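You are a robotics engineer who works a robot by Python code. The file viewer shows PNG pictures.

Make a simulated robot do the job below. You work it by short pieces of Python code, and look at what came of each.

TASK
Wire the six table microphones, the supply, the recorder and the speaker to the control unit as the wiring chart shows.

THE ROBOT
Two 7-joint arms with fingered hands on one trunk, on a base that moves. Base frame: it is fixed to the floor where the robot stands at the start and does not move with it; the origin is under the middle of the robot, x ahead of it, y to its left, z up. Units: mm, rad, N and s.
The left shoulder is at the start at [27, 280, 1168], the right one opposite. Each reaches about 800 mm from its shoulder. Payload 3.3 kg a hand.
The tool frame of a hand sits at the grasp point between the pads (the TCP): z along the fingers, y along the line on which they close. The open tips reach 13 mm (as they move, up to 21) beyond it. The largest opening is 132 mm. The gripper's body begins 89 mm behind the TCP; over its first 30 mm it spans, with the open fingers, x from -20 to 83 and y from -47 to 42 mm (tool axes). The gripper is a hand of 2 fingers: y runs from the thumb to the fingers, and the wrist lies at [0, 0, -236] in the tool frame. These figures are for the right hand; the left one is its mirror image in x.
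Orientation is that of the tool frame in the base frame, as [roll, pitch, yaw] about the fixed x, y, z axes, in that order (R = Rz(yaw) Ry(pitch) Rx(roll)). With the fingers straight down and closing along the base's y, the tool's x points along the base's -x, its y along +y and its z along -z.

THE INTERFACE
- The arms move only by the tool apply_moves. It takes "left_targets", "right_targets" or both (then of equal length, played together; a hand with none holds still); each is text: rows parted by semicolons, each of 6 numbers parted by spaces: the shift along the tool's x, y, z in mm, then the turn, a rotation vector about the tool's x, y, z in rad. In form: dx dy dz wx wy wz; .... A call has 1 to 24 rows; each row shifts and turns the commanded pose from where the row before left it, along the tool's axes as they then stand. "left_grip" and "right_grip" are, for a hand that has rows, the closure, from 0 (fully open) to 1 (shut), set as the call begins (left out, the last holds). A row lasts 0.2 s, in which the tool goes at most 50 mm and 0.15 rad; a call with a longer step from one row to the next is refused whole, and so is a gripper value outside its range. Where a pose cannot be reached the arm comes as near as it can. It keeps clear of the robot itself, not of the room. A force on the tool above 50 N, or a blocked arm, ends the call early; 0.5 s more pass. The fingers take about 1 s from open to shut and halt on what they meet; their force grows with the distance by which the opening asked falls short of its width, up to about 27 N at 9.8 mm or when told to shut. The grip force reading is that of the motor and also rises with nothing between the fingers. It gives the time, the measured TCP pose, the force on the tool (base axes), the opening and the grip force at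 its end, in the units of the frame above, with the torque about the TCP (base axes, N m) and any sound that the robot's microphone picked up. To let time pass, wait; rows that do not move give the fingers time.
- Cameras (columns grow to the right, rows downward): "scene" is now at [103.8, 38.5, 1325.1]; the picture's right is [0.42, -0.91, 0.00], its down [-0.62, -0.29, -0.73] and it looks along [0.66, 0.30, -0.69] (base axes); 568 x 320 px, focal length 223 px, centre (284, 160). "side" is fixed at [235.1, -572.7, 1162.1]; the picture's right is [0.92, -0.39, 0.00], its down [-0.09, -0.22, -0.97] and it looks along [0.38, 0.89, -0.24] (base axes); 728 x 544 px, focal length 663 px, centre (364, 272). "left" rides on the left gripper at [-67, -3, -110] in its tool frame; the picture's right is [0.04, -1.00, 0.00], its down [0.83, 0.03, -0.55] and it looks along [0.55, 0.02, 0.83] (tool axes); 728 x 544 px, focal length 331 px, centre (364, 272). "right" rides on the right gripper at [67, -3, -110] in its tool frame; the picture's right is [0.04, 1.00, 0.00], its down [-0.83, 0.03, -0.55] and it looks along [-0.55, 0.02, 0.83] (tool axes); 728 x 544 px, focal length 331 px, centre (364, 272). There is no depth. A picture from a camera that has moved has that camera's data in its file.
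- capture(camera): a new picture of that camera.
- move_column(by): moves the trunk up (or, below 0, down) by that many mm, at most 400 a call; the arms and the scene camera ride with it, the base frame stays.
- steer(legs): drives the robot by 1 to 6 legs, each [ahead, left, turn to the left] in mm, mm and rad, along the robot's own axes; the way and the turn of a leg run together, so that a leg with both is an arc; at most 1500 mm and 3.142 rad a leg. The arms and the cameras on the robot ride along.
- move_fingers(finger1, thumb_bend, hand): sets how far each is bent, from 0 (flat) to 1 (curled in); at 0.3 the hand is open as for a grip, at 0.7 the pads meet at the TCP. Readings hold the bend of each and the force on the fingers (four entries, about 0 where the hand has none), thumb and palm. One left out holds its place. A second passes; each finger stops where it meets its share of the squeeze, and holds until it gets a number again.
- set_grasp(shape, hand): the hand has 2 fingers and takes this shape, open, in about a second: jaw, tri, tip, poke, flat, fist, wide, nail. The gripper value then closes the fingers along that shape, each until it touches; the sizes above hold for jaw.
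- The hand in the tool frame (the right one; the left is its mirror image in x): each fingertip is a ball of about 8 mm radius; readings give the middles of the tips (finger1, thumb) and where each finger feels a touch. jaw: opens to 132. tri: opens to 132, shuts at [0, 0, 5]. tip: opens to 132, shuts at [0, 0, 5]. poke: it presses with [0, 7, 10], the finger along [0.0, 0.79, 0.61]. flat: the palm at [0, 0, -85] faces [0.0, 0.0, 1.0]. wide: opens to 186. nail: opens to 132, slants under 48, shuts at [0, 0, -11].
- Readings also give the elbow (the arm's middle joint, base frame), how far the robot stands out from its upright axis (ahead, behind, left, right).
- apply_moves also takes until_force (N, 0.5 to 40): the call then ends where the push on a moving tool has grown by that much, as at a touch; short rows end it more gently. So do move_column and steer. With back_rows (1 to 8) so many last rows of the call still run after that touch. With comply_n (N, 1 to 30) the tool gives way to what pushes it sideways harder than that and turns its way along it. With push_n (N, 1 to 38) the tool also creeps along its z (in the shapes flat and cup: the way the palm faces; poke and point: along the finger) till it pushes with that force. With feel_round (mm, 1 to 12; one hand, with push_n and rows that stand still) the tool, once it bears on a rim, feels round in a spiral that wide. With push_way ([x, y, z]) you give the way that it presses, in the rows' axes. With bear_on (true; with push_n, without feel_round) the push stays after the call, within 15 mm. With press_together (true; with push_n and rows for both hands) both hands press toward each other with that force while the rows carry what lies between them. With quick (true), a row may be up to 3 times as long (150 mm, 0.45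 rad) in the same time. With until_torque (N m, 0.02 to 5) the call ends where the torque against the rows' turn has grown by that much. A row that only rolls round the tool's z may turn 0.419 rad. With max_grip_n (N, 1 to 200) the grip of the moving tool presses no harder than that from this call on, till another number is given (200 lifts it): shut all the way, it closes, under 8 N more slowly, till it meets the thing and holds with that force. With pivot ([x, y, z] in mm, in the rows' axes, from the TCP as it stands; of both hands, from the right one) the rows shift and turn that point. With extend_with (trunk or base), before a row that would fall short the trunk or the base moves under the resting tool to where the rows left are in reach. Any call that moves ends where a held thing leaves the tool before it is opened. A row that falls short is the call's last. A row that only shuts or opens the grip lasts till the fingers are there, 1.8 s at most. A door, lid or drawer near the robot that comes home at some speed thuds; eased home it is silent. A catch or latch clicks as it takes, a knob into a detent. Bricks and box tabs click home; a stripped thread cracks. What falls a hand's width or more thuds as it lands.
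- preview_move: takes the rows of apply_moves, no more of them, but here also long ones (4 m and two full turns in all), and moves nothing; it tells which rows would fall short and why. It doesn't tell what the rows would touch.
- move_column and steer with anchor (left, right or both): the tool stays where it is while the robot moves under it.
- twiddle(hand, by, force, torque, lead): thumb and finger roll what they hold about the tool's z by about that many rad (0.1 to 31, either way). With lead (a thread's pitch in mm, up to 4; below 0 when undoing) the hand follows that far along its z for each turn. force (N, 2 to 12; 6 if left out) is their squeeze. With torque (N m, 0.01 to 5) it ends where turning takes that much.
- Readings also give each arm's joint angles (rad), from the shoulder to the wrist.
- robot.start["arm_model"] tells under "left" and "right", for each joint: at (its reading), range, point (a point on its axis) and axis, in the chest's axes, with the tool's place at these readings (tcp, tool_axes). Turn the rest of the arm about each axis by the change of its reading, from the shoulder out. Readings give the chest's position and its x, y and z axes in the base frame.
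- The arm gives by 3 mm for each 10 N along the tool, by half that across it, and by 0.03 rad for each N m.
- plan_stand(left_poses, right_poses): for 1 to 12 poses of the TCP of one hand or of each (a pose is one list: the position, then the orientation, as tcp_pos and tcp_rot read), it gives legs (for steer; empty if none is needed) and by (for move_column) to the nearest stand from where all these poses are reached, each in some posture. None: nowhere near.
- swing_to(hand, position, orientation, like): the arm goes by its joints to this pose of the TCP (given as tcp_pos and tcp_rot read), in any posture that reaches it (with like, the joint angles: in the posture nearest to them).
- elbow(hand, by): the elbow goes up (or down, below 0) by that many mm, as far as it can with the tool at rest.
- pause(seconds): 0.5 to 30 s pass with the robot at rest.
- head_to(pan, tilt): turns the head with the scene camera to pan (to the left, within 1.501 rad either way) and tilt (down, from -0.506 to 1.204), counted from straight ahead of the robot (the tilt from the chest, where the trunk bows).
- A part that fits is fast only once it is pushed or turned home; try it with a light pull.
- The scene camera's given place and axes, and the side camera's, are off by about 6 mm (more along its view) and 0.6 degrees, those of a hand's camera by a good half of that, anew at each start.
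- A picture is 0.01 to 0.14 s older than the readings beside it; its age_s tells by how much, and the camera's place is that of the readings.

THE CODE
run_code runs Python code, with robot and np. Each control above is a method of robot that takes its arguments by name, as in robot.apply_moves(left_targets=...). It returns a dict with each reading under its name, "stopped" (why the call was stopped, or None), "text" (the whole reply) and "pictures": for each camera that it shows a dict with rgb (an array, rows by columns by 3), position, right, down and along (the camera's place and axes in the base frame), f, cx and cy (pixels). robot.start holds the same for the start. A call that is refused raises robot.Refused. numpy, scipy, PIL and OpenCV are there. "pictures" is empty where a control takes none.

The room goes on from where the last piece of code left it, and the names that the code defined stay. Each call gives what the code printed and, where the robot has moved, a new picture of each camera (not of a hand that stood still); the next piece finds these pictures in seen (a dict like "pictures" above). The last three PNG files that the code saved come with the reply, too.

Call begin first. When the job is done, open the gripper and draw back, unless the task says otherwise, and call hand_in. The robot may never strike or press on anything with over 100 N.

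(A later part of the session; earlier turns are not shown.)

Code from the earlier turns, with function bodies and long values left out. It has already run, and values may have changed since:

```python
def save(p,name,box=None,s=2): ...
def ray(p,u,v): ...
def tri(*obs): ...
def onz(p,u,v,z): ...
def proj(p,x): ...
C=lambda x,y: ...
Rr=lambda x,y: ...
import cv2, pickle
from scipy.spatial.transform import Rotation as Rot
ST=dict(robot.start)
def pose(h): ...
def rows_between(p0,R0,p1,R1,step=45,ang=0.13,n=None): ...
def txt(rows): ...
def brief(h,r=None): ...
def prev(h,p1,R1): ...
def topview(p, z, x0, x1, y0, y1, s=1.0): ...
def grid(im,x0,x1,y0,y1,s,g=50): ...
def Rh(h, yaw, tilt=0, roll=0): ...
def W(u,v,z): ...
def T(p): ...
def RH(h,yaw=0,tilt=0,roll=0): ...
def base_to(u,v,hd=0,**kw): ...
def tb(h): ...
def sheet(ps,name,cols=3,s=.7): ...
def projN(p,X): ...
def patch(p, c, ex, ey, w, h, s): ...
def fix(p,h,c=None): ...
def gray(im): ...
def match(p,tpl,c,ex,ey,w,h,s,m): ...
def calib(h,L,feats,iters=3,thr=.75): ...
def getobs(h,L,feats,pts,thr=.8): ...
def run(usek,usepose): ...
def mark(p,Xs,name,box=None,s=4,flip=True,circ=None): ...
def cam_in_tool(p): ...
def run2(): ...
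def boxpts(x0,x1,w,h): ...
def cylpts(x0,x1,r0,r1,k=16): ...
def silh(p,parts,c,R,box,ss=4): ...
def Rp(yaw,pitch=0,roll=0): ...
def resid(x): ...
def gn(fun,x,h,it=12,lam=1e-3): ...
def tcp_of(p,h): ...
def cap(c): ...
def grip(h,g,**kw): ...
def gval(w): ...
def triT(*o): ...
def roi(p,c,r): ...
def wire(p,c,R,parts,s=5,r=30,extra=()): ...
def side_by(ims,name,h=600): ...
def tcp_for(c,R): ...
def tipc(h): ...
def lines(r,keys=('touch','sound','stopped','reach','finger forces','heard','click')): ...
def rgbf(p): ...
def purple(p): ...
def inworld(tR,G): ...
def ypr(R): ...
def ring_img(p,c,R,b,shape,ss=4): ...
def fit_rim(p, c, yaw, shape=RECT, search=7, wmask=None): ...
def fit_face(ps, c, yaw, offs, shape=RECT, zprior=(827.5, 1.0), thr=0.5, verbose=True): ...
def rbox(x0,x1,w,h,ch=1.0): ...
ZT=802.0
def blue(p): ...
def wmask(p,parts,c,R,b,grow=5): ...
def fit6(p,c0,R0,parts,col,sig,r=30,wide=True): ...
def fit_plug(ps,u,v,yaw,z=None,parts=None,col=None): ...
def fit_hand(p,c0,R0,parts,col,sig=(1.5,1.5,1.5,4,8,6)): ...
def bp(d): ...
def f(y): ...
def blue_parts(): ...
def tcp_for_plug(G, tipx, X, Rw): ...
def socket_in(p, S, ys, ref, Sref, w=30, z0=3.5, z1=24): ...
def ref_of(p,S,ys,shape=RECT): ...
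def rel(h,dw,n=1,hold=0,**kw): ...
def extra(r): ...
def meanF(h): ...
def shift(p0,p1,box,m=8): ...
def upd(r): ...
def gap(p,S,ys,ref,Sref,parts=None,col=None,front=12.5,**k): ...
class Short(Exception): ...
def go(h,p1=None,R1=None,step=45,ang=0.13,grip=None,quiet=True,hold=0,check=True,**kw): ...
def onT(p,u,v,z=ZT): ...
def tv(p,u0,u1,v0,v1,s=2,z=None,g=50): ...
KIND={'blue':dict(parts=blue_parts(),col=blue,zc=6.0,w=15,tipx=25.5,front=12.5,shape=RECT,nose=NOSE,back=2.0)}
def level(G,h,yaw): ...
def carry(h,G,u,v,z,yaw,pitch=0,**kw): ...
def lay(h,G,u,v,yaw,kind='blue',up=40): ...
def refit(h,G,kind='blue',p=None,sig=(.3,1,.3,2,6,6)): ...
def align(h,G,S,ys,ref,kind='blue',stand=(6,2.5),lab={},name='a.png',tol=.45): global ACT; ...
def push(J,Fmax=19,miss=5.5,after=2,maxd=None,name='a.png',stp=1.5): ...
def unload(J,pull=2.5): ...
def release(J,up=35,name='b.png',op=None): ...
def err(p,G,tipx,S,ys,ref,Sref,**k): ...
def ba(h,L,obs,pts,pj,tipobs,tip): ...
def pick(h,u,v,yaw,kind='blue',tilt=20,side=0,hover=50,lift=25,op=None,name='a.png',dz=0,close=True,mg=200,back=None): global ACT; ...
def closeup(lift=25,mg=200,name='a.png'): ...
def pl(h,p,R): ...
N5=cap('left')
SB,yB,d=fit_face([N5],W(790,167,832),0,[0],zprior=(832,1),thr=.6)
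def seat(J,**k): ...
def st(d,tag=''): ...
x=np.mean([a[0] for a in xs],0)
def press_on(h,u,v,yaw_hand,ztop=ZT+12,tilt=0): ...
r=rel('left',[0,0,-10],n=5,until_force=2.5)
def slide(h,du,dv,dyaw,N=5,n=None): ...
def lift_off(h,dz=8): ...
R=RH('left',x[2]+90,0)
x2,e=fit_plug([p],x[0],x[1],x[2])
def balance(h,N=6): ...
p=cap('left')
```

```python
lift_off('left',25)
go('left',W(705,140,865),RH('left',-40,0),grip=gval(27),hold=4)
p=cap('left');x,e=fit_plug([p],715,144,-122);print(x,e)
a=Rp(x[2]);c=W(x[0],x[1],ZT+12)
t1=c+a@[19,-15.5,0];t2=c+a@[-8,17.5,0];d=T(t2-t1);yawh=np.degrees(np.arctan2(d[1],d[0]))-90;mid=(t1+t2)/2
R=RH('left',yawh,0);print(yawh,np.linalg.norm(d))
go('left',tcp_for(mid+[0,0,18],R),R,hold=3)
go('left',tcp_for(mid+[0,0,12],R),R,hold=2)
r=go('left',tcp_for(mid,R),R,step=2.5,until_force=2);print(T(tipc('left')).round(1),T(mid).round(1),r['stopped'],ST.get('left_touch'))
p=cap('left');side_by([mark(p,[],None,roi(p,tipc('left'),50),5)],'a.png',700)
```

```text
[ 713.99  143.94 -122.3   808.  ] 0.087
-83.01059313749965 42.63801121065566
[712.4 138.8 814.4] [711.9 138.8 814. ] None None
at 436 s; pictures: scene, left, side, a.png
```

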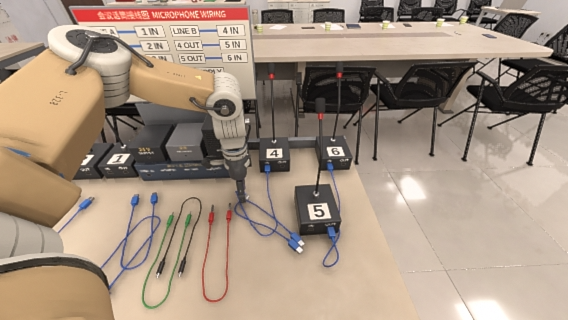

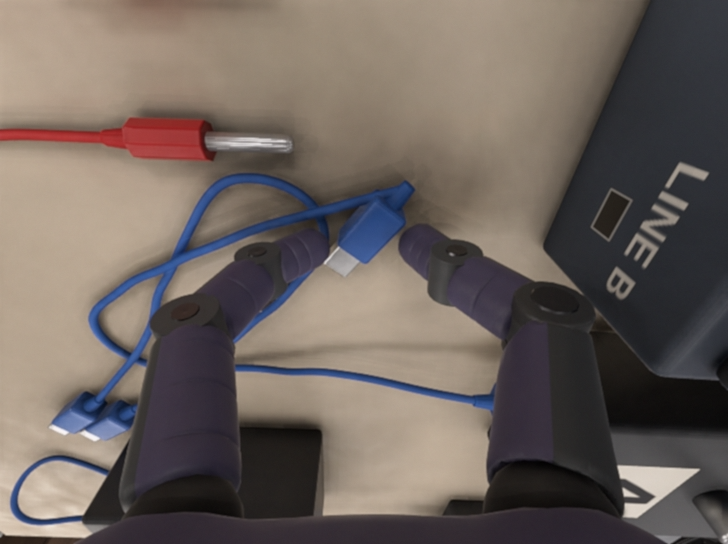

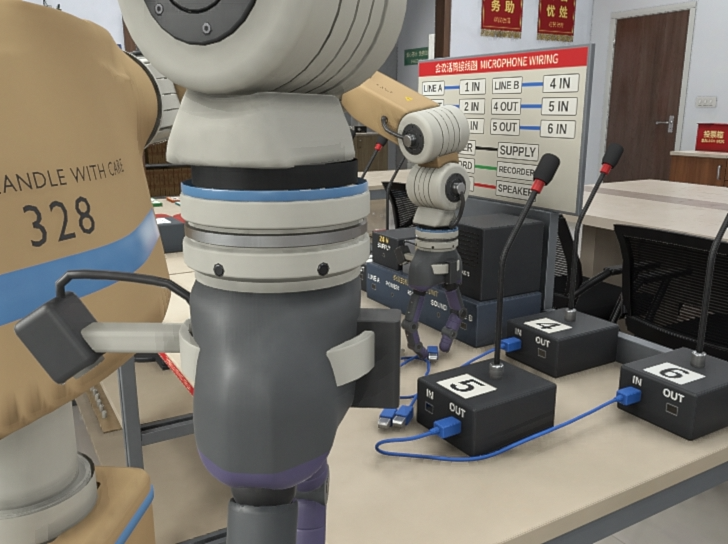

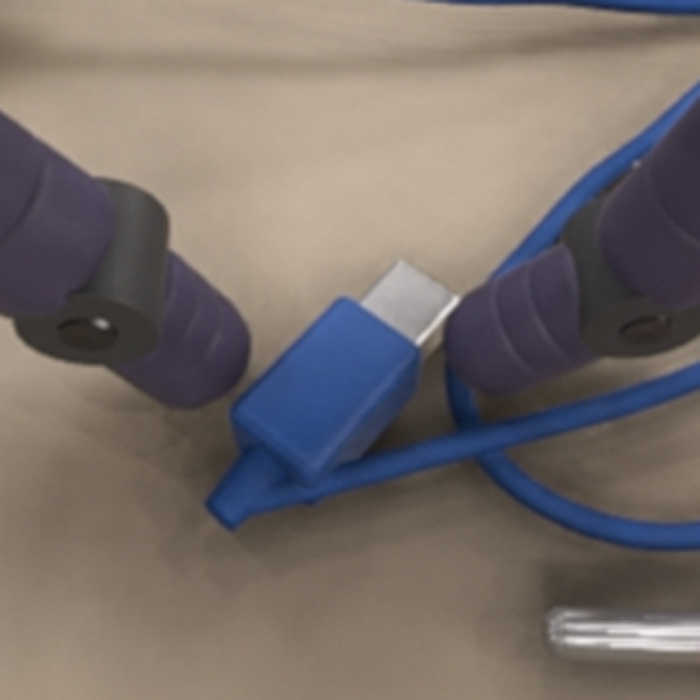

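```python
ims=[]
for da,du in((60,2),(55,10)):
    p0,R0=pose('left');R1=Rot.from_euler('z',da,degrees=True).as_matrix()@R0
    r=go('left',np.r_[(p0+W(du,0,0))[:2],ZT+17],R1,ang=.08,hold=2,until_force=5);print(r['stopped'],ST.get('left_touch'))
    p=cap('left');ims.append(mark(p,[],None,roi(p,tipc('left'),50),5))
    if r['stopped']: break
side_by(ims,'a.png',700)
```

```text
None None
None None
at 443 s; pictures: scene, left, side, a.png
```

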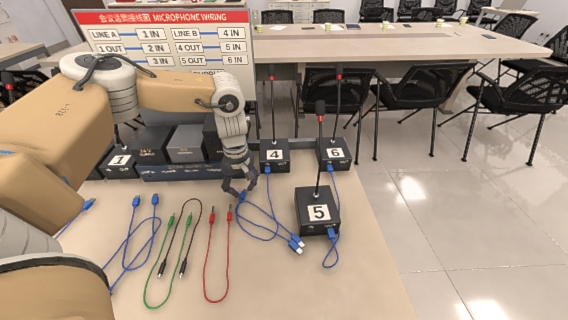

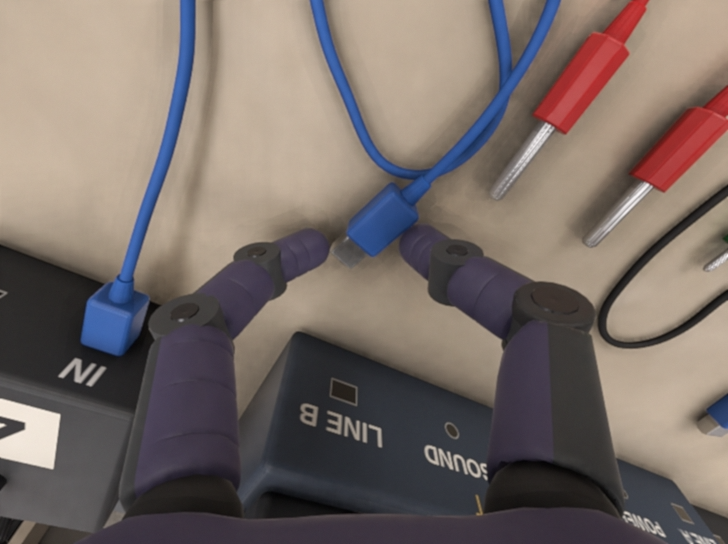

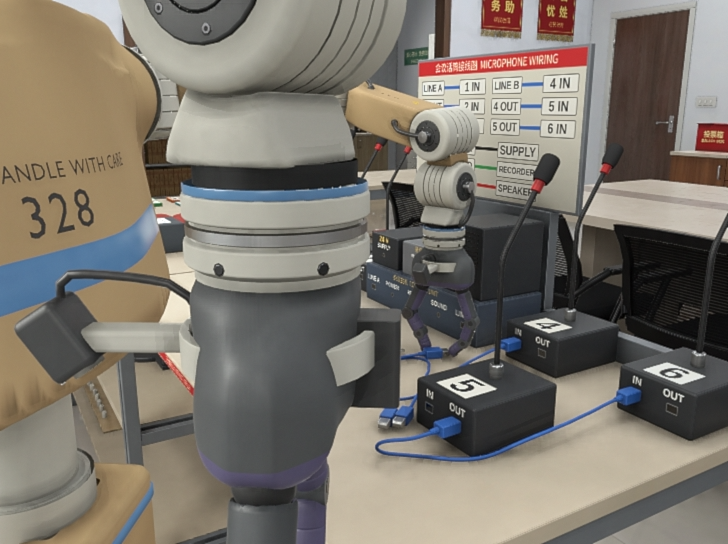

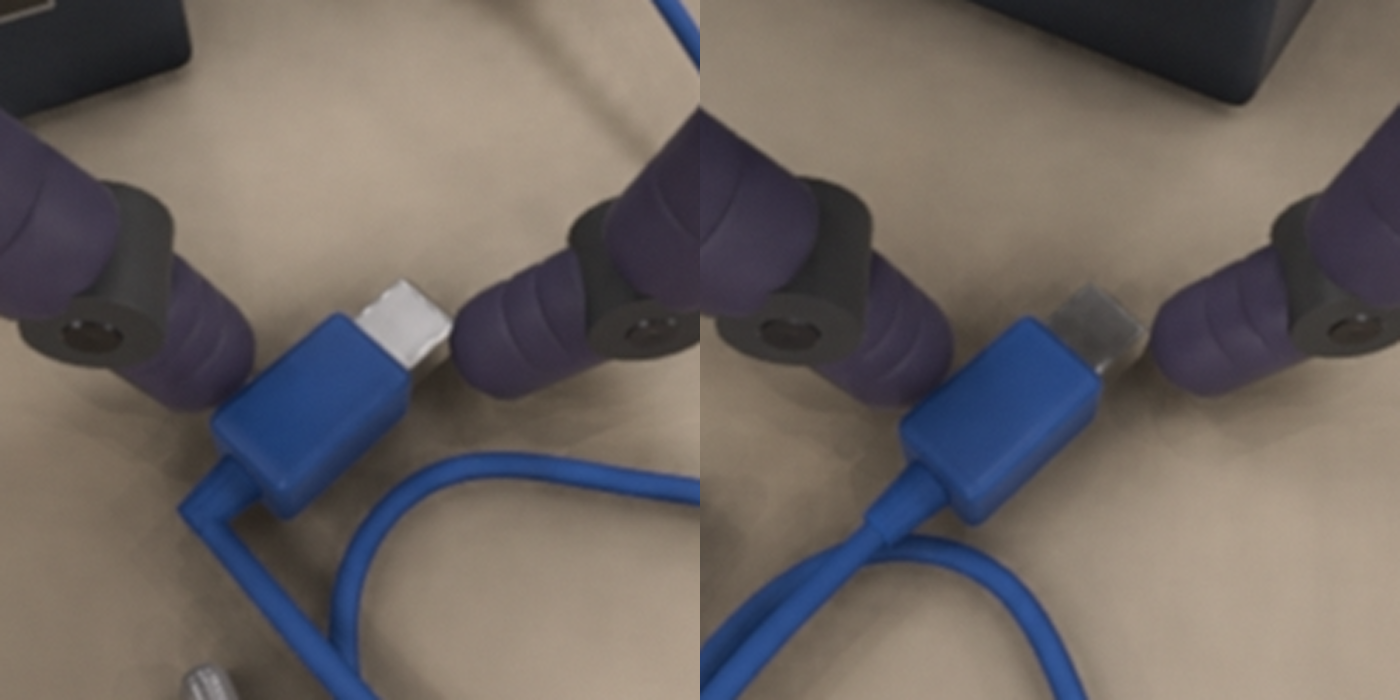

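```python
p=cap('left');x,e=fit_plug([p],717,143,-12);print(x,e)
rel('left',[0,0,40],4,1)
G=pick('left',x[0],x[1],x[2],lift=24,tilt=22)
carry('left',G,745,160,834,0,step=12,hold=1)
J=align('left',G,SB,0,N5,name='b.png',lab=dict(w=44))
```

```text
[714.65 141.78 -13.6  808.  ] 0.08
fit1 [ 682.91  158.53 -112.6   808.  ] 0.353
Traceback (most recent call last):
  File "code66", line 4, in <module>
    G=pick('left',x[0],x[1],x[2],lift=24,tilt=22)
  File "code46", line 12, in pick
    if e>K.get('emax',.13) or np.hypot(*(x1[:2]-x[:2]))>20: side_by(ims,name);raise Short('bad plug fit')
                                                                              ^^^^^^^^^^^^^^^^^^^^^^^^^^^
Short: bad plug fit
at 447 s; pictures: scene, left, side, a.png
```

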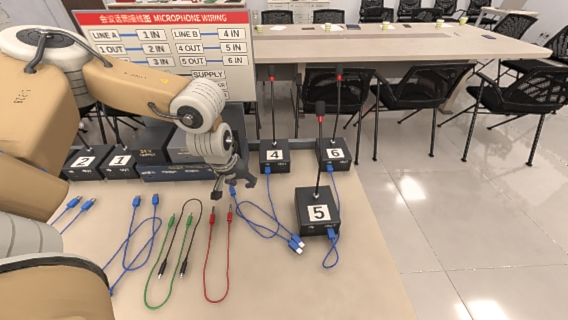

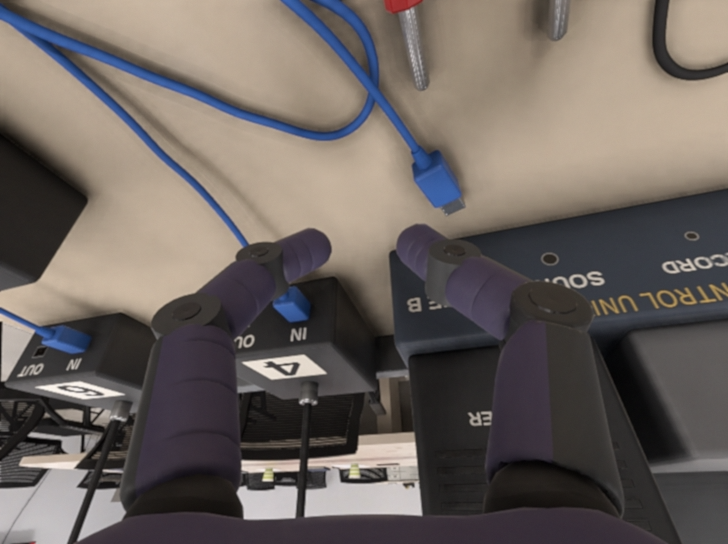

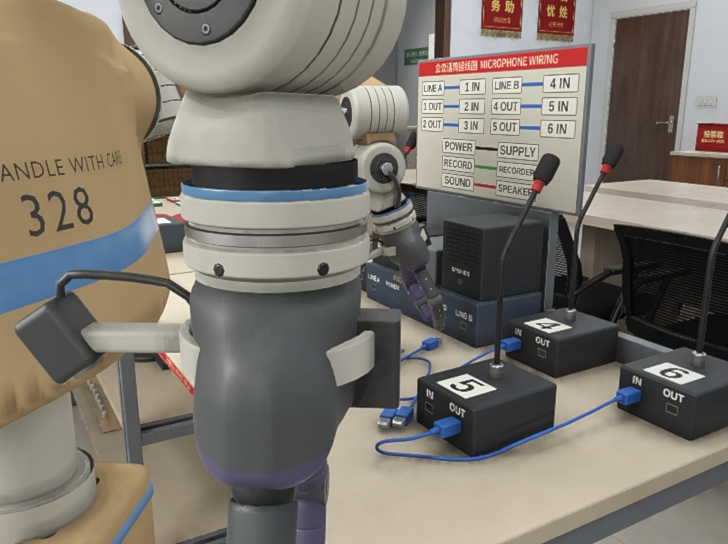

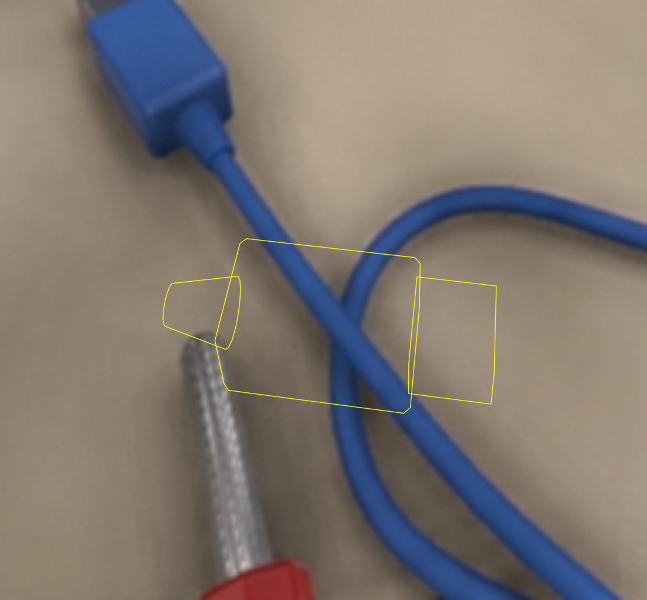

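```python
p=cap('left');g=T(onz(p,437,180,808));d=T(onz(p,455,207,808))-T(onz(p,418,153,808));yw=np.degrees(np.arctan2(d[1],d[0]));print(g,yw)
x,e=fit_plug([p],g[0],g[1],yw);print(x,e)
G=pick('left',x[0],x[1],x[2],lift=24,tilt=22)
J=align('left',G,SB,0,N5,name='b.png',lab=dict(w=44))
```

```text
[733.98485964 176.56768056 808.        ] 20.4765638088685
[734.91 176.41  19.3  808.  ] 0.048
fit1 [734.28 176.07  20.2  808.  ] 0.027
fit2 [733.16 175.17  20.2  808.  ] 0.029
down: tip z 811.9 True [[-5.3, 19.8, 14.6], [-5.0, -24.1, 14.4]]
fit3 [733.62 175.67  19.8  808.42] 0.03 tips-plug [-2.8 -1.4  2.5]
held [1.7 1.  8.4] (array([ 0. , -1.2,  0. ,  0. ,  0. ,  0.7]), 0.033) ypr [20.7 -0.1 -0.1] open 13.2 gf 26.9
align [-3.5 -2.4  0.6] 0.92
align [-5.5 -0.6 -0.1] 0.96
align [-6.5 -0.4  1.4] 0.96
align [-7.5 -0.7 -0.1] 0.97
align [-7.5 -0.7 -0.1] 0.97
align [-3.2 -0.3  0.2] 0.94
at 461 s; pictures: scene, left, side, a.png, b.png
```

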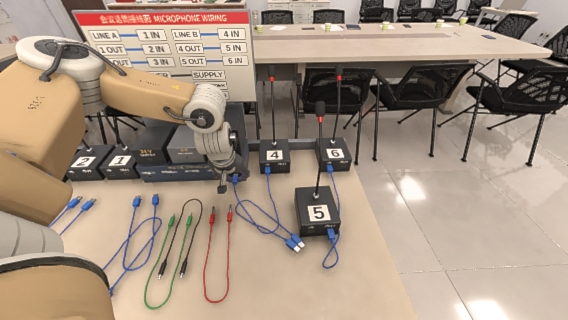

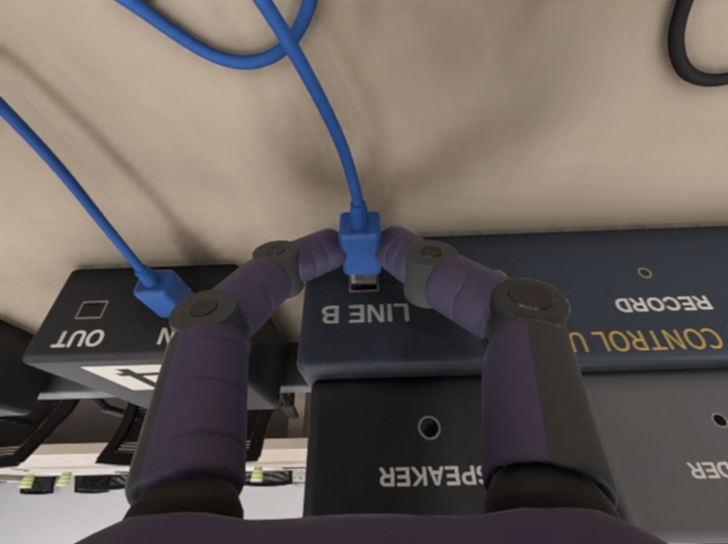

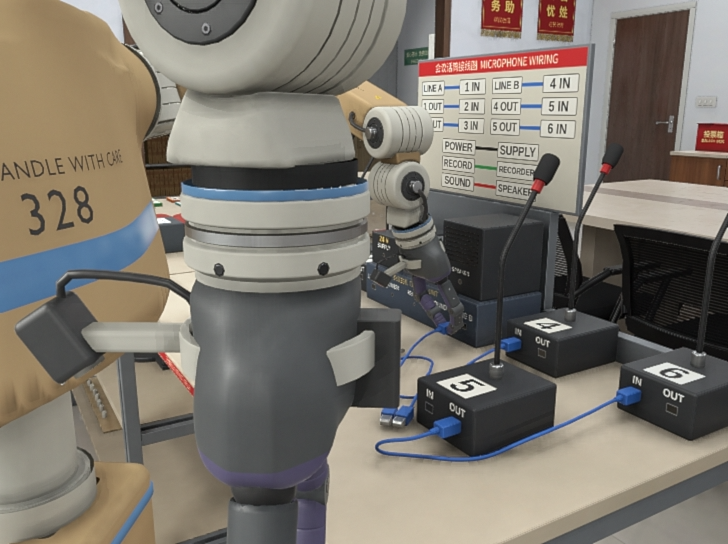

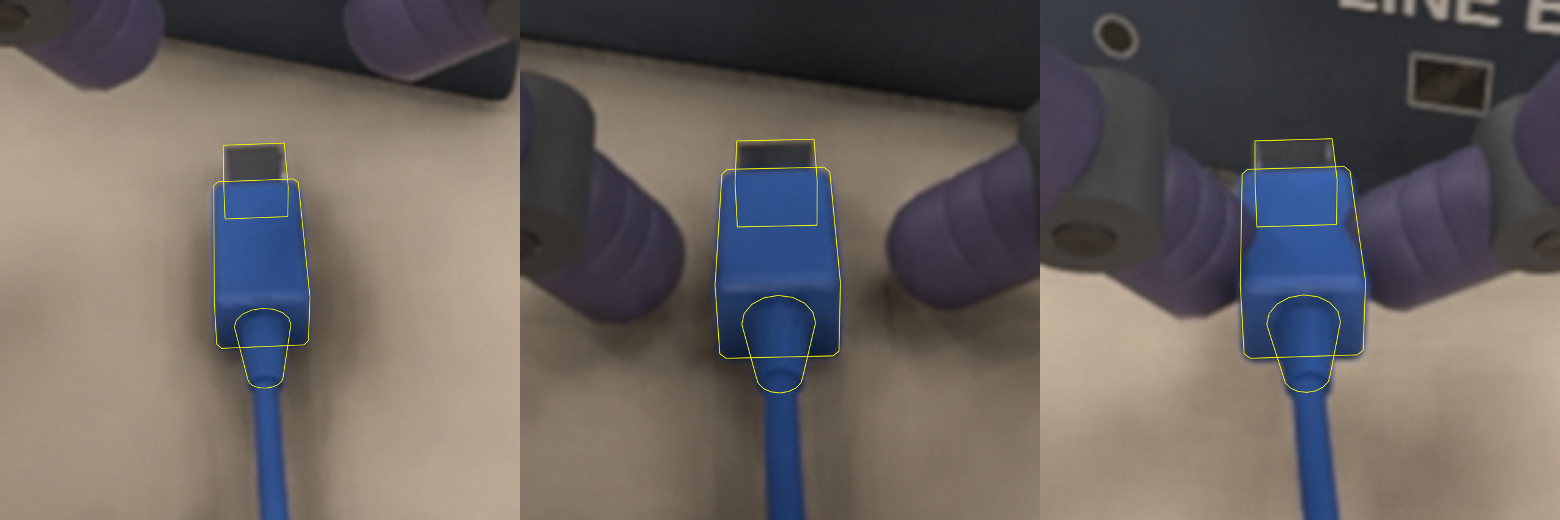

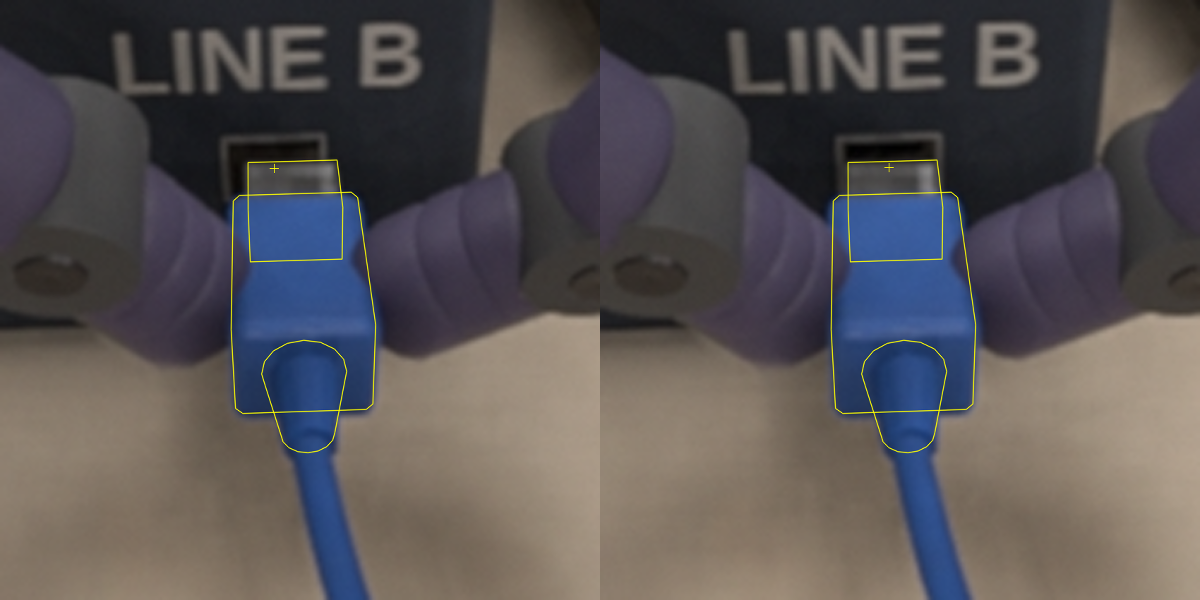

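```python
def wiggle(J,Ft=19,n=14):
    h=J['h'];Rs=Rp(J['ys']);log=[]
    pat=[(0,-1),(0,1),(1,0),(-2,0),(1,0),(0,1),(0,-2),(0,1)]
    for k in range(n):
        F=Rs.T@meanF(h);a,b=pat[k%8]
        dx=np.clip((Ft+F[0])*.3,-2,1.2)
        r=rel(h,Rs@np.array([dx,a*.9+F[1]*.08,b*.9+F[2]*.08]),1,3);log.append((Rs.T@meanF(h)).round(0).astype(int).tolist())
        if r.get('heard'): print('wiggle',log);return True
    print('wiggle',log);return False
def seat(J,Fmax=19,**k):
    snap,why=push(J,Fmax=Fmax,**k)
    if not snap and why=='force':
        snap=wiggle(J,Fmax)
        if snap:
            for i in range(3):
                if -(Rp(J['ys']).T@meanF(J['h']))[0]<12: rel(J['h'],Rp(J['ys'])[:,0],1,3)
    if snap: unload(J);release(J)
    return snap,why
print(seat(J))
```

```text
-2.7:[-1, 0, 0] -1.7:[0, 0, 0] -0.3:[0, 0, 0] 1.7:[0, 0, 0] 2.1:[-3, 0, 0] 2.8:[-7, 0, 1]
end: miss snap False
(False, 'miss')
at 466 s; pictures: scene, left, side, a.png
```

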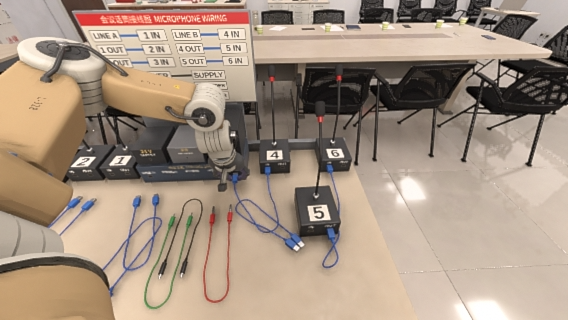

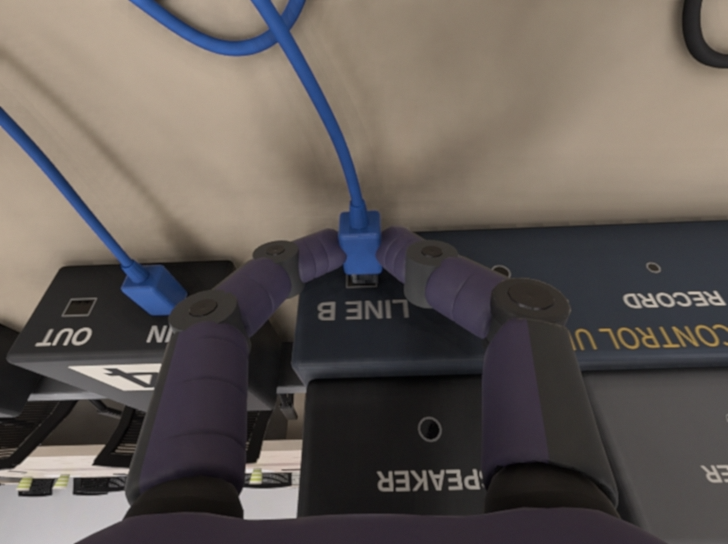

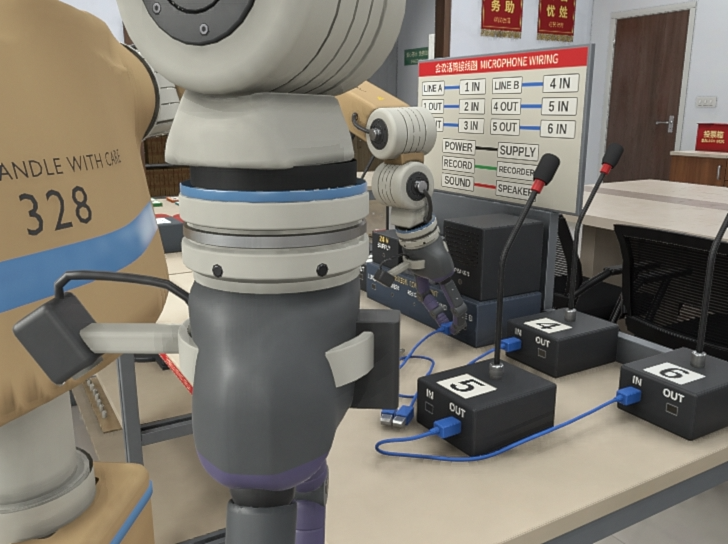

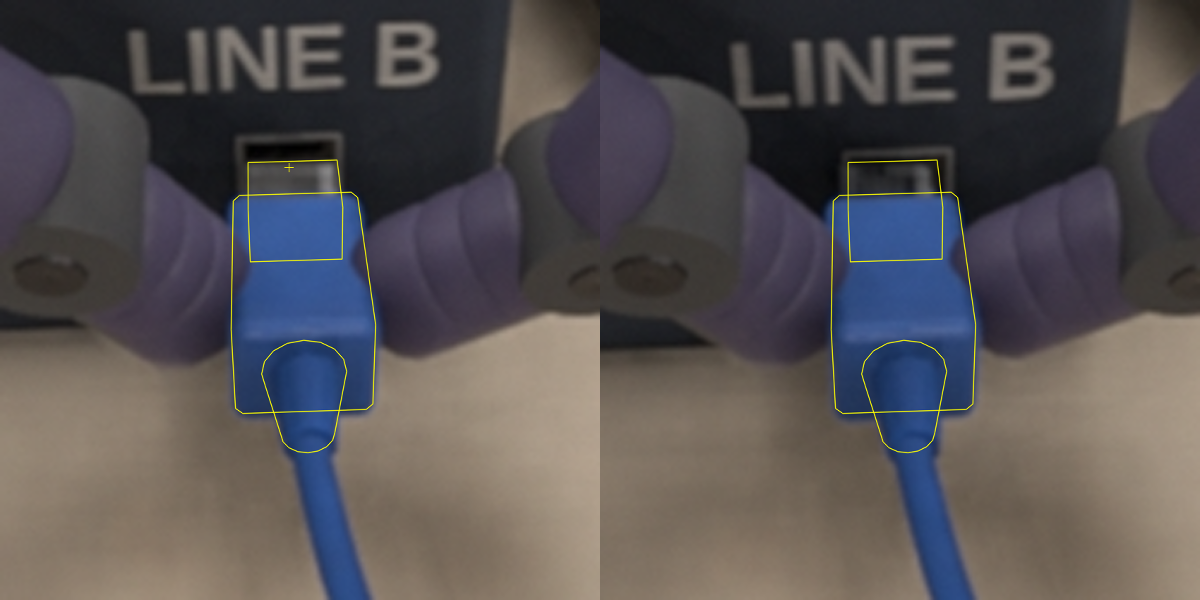

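```python
Rs=Rp(0);h='left'
def depth(J):
    c,R=inworld(pose(J['h']),J['G']);return (Rp(J['ys']).T@(c+R[:,0]*KIND[J['kind']]['tipx']-J['S'])).round(1)
for d in [(0,0,.8),(0,0,.8),(0,0,-1.6),(0,0,-.8),(0,0,-.8),(0,0,1.6),(0,.8,0),(0,.8,0),(0,-1.6,0),(0,-.8,0),(0,-.8,0),(0,1.6,0)]:
    st(d);print('     ',depth(J))
    if -(Rs.T@meanF(h))[0]<2.5: break
p=cap(h);side_by([mark(p,[],None,roi(p,SB,22),10)],'a.png',700)
```

```text
(0, 0, 0.8) [-8.1 -0.2 -0. ] [-0.01  0.05  0.06] 
      [ 1.7  0.1 -1.1]
 (0, 0, 0.8) [-8.3  0.2  0. ] [-0.01  0.04  0.09] 
      [ 1.8 -0.3 -0.6]
 (0, 0, -1.6) [-6.7  0.  -0.3] [0.01 0.05 0.03] 
      [ 2.9  2.5 -2.3]
 (0, 0, -0.8) [-6.1 -0.1  0.2] [-0.    0.06  0.03] 
      [ 2.9  2.6 -2.3]
 (0, 0, -0.8) [-6.1 -0.2  1.4] [0.02 0.06 0.03] 
      [ 3.   1.5 -1.2]
 (0, 0, 1.6) [-5.6  0.8 -0.6] [0.02 0.05 0.05] 
      [ 3.9  1.  -0.6]
 (0, 0.8, 0) [-6.2  0.1 -0.3] [0.02 0.04 0.07] 
      [ 3.9  1.2 -1. ]
 (0, 0.8, 0) [-6.6 -0.9 -0.4] [-0.02  0.04 -0.02] 
      [ 3.3  1.9 -0.6]
 (0, -1.6, 0) [-9.3  0.3  0.1] [0.   0.01 0.08] 
      [ 2.8  0.7 -2. ]
 (0, -0.8, 0) [-2.5  0.3 -0.4] [-0.03  0.05 -0.01] 
      [ 5.3  0.2 -0.1]
at 475 s; pictures: scene, left, side, a.png
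```

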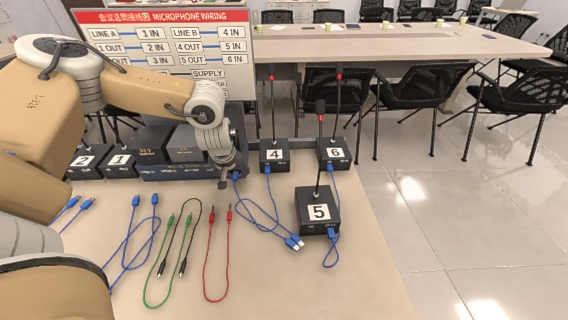

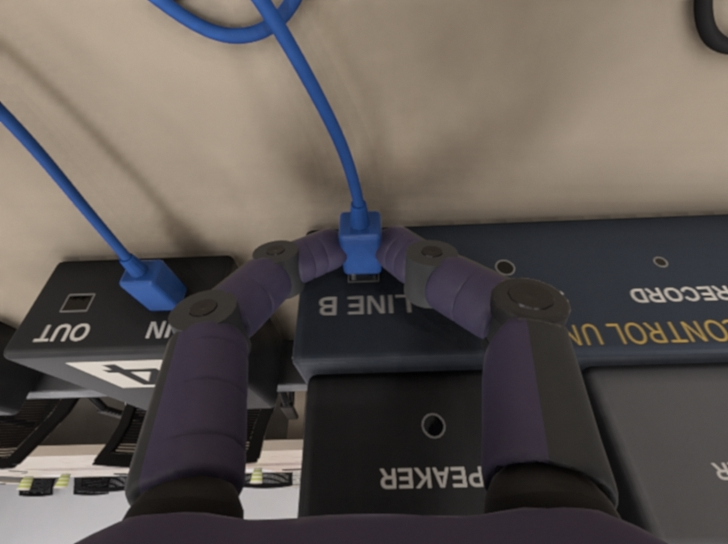

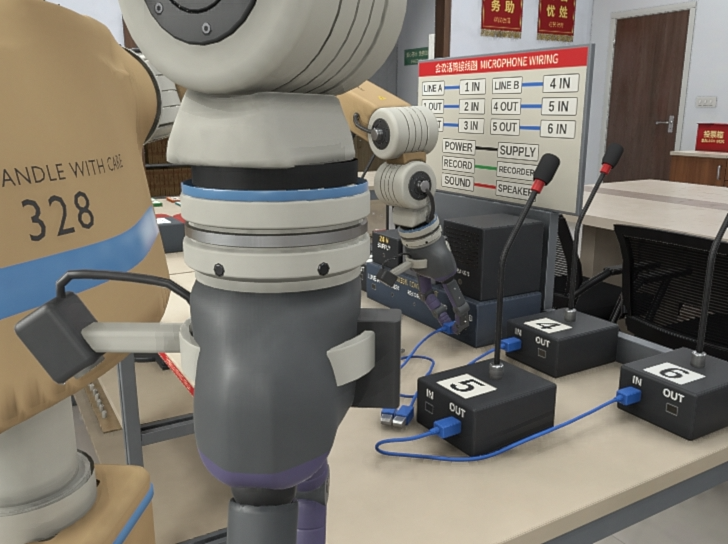

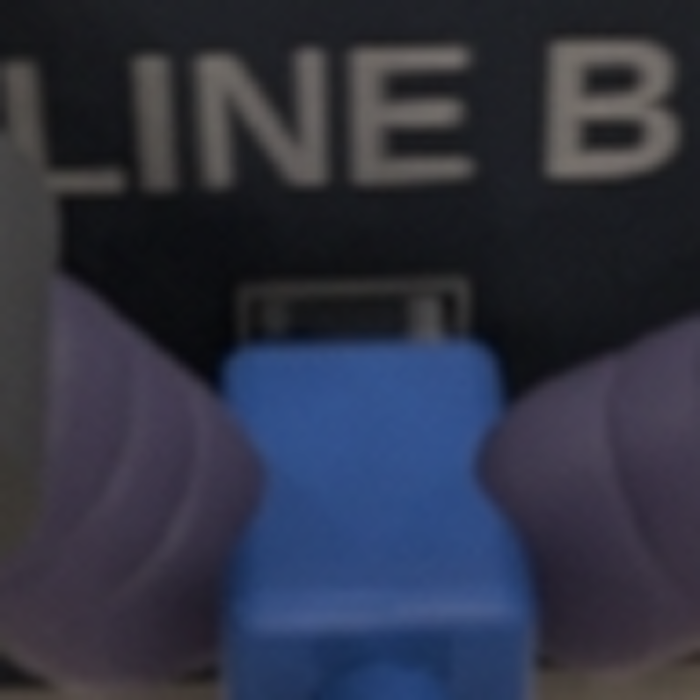

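```python
print(seat(J))
```

```text
HEARD snap t 483.3
6.9:[-4, -1, 0] 7.8:[-3, -2, 0] 8.3:[-5, -1, 0] 9.5:[-6, -1, 0] 11.3:[-9, -2, 0] 11.6:[-10, -1, 0] 11.7:[-10, -1, 1] 11.9:[-11, -1, 1] 14.0:[-8, -1, -1] <snap> 15.5:[-10, -2, -2] 15.7:[-13, -1, 0]
end: snap snap True
unload [[-13, -1, 0], [-7, -1, -1], [-1, 0, 0], [2, 1, 1], [2, 1, 1]]
gap (np.float64(-0.6), array([ 0.6, -0. ,  0. ,  0. ,  0. ,  0.5]), 0.84, 0.105)
(True, 'snap')
at 492 s; pictures: scene, left, side, a.png, b.png
```

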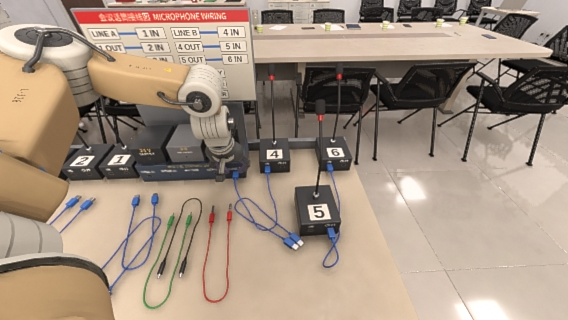

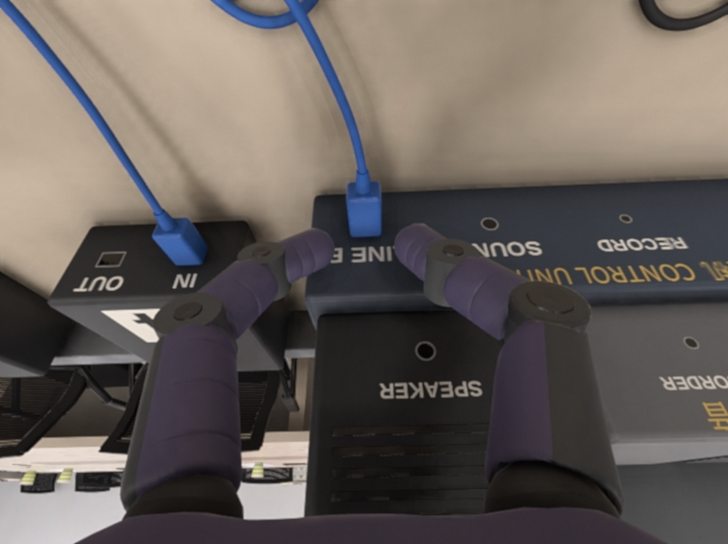

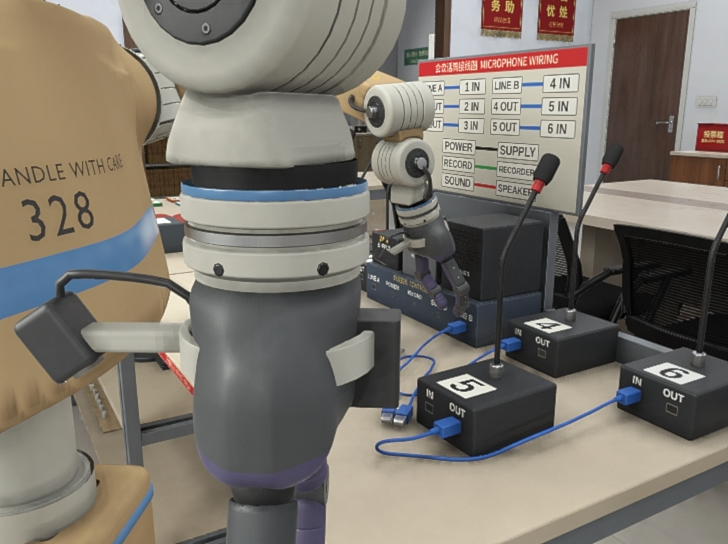

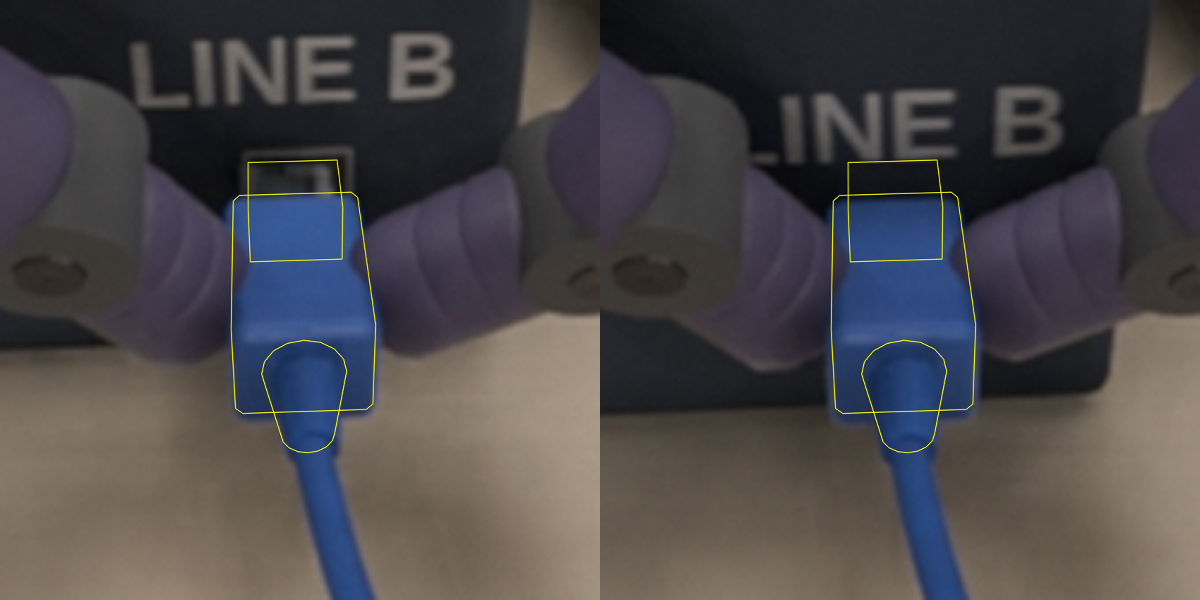

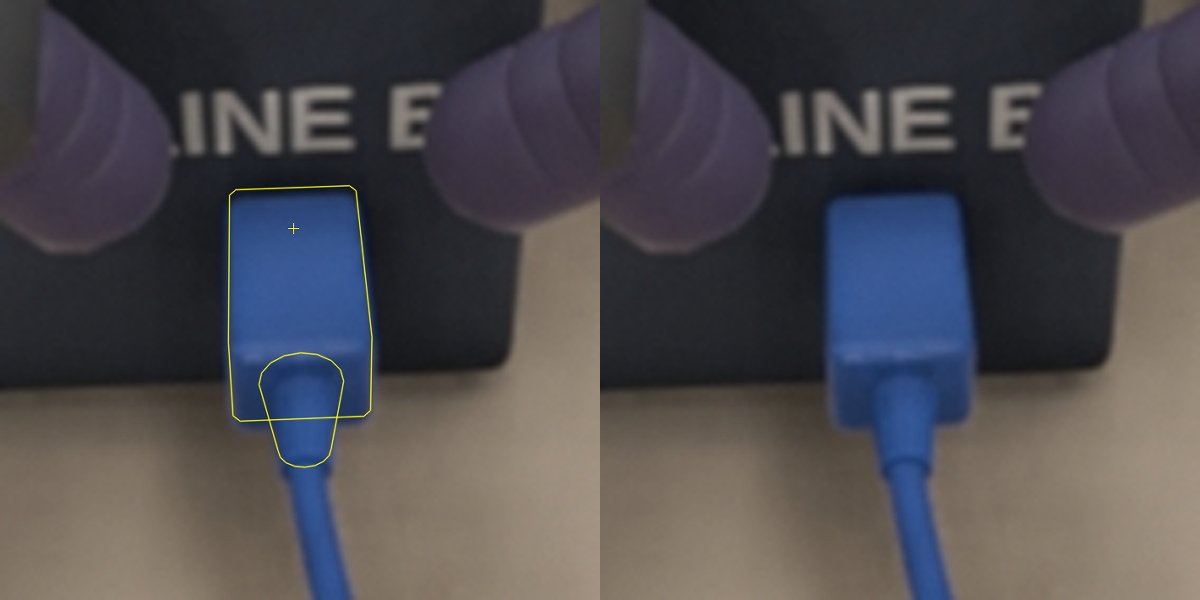

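```python
go('left',W(680,150,900),RH('left',0,10))
go('left',W(570,70,890),RH('left',-60,0),hold=3,grip=gval(100));Q1=cap('left')
go('left',W(560,30,870),RH('left',-120,5),hold=3);Q2=cap('left')
side_by([tv(Q1,460,760,-100,200,3,806,25),tv(Q2,480,630,-80,70,6,812,10)],'a.png',850)
```

```text
at 498 s; pictures: scene, left, side, a.png
```

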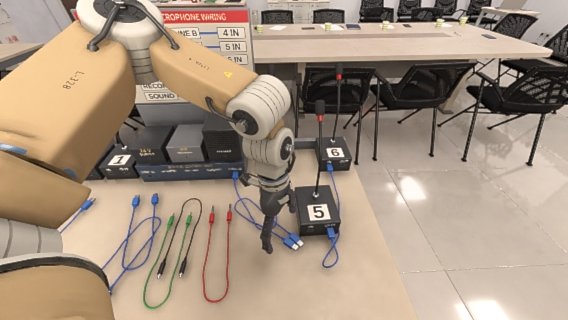

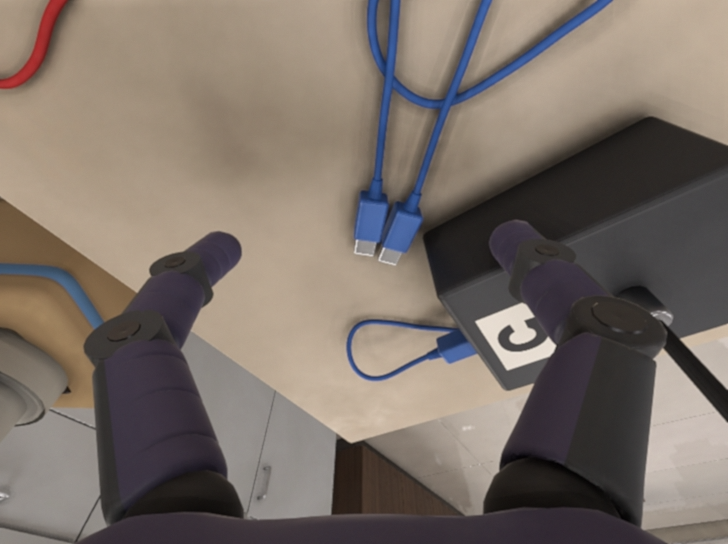

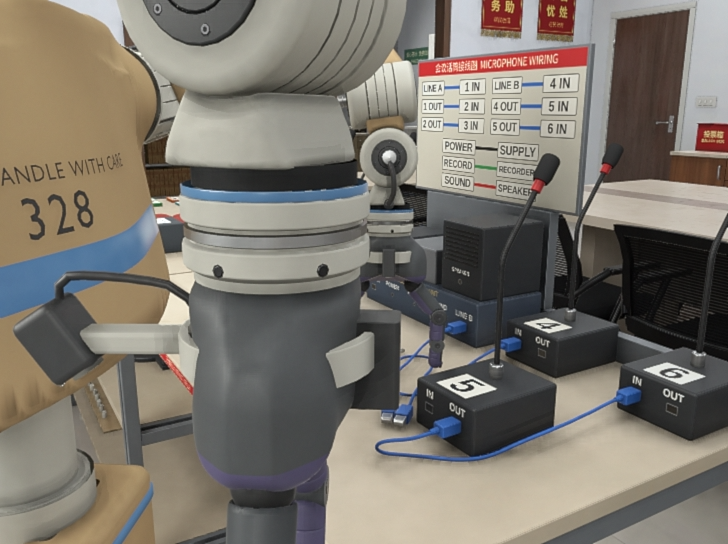

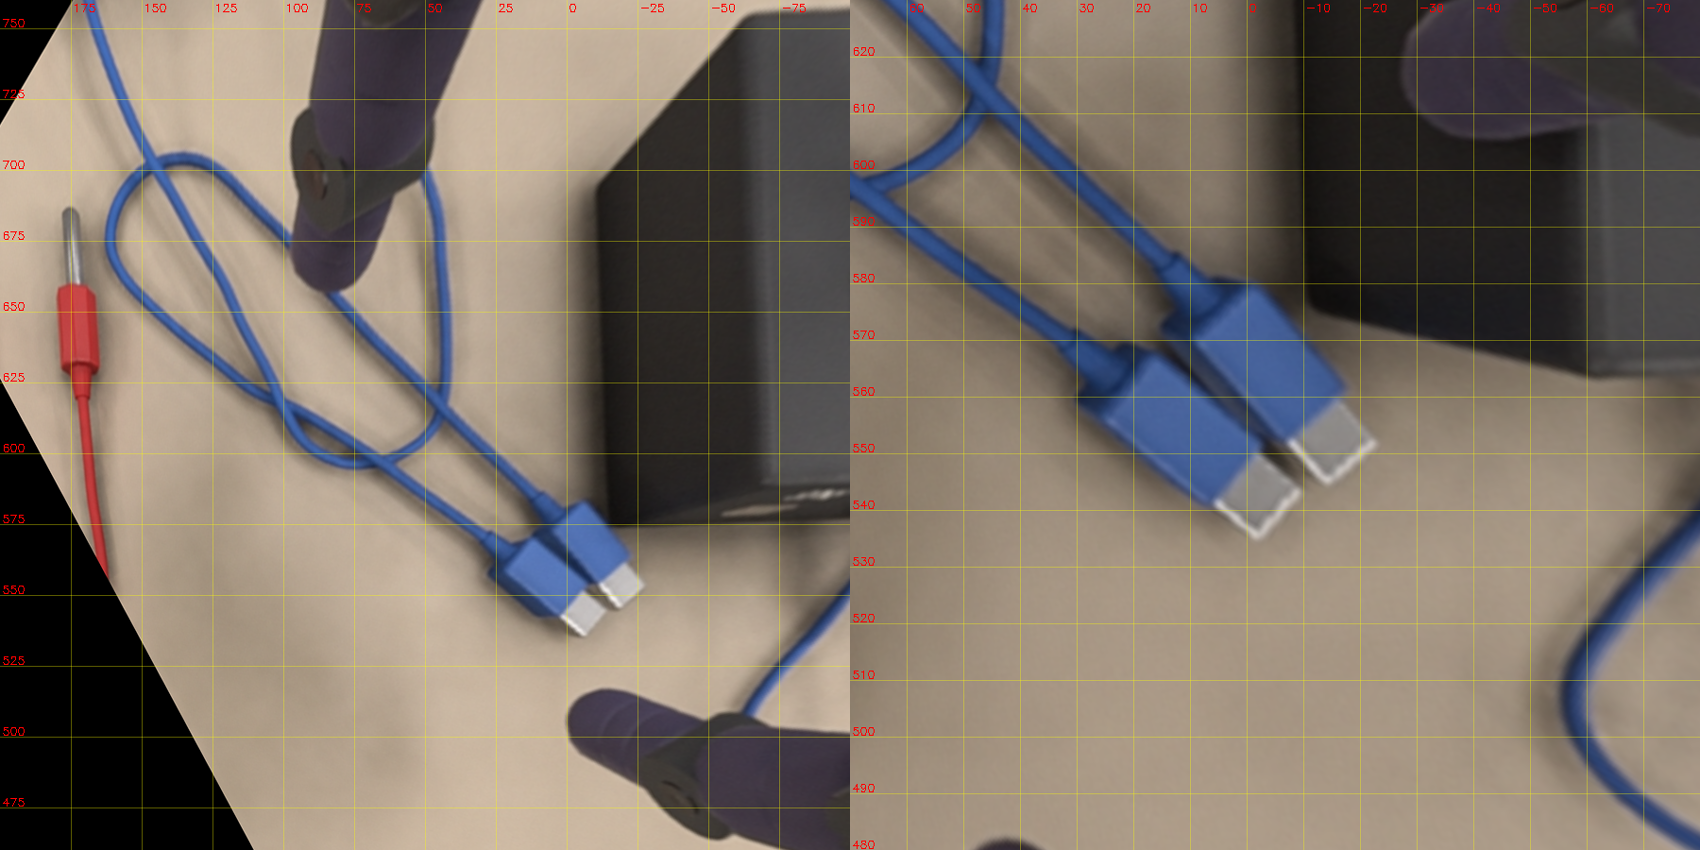

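```python
def ridge(p,u,v,yaw,z,col=blue,w=9):
    a=Rp(yaw);ys=np.linspace(-w,w,73);out=[]
    m=col(p)
    for s in(-6,0,6):
        X=W(u,v,z)+a[:,0]*s+ys[:,None]*a[:,1];uv,_=projN(p,X)
        val=cv2.remap(m,(uv[:,0]-.5).astype('f4')[None],(uv[:,1]-.5).astype('f4')[None],cv2.INTER_LINEAR)[0]
        val=np.clip(val-.4,0,1);out.append((val*ys).sum()/max(val.sum(),1e-6))
    q=T(W(u,v,z)+a[:,1]*np.mean(out));return np.array([q[0],q[1],yaw+np.degrees(np.arctan2(out[2]-out[0],12))]).round(1)
def pinch_cord(h,u,v,yaw,zc=5.5,tilt=10,op=9,side=0):
    R=RH(h,yaw,tilt)
    go(h,tcp_for(W(u,v,ZT+50),R),R,grip=gval(26),hold=4,step=25)
    x=ridge(cap(h),u,v,yaw,ZT+zc);R=RH(h,x[2],tilt)
    go(h,tcp_for(W(x[0],x[1],ZT+24),R),R,hold=3,step=15)
    p=cap(h);x=ridge(p,*x,ZT+zc,w=6);print('cord',x)
    d=tcp_for(W(x[0],x[1],ZT+8)+Rp(x[2])[:,1]*side,R)-p['tcp'][0]
    grip(h,gval(op));rel(h,[d[0],d[1],0],1,2)
    r=rel(h,[0,0,d[2]-3],n=7,until_force=2);print('down',T(tipc(h)).round(1),bool(r['stopped']),ST.get(h+'_touch'))
    p1=cap(h);grip(h,1.0,max_grip_n=8);upd(robot.pause(seconds=.5));brief(h);print(ST[h+'_finger forces'])
    p2=cap(h);side_by([mark(q,[],None,roi(q,tipc(h),45),5) for q in(p1,p2)],'a.png',650)
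pinch_cord('left',584,48,-126)
```

```text
cord [ 583.6   48.2 -125.7]
down [584.5  50.4 809.8] True [[-5.5, 11.2, 13.7], [-5.1, -14.7, 13.6]]
left t 506.3 pos [573.9 125.6 816.3] rot [-3.136, -0.178, -2.075] F [0.0, 0.2, 3.4] open 0.0 gf 7.8  
[1.6, 0.1, 0.0, 0.0, 2.2, 0.0]
at 506 s; pictures: scene, left, side, a.png
```

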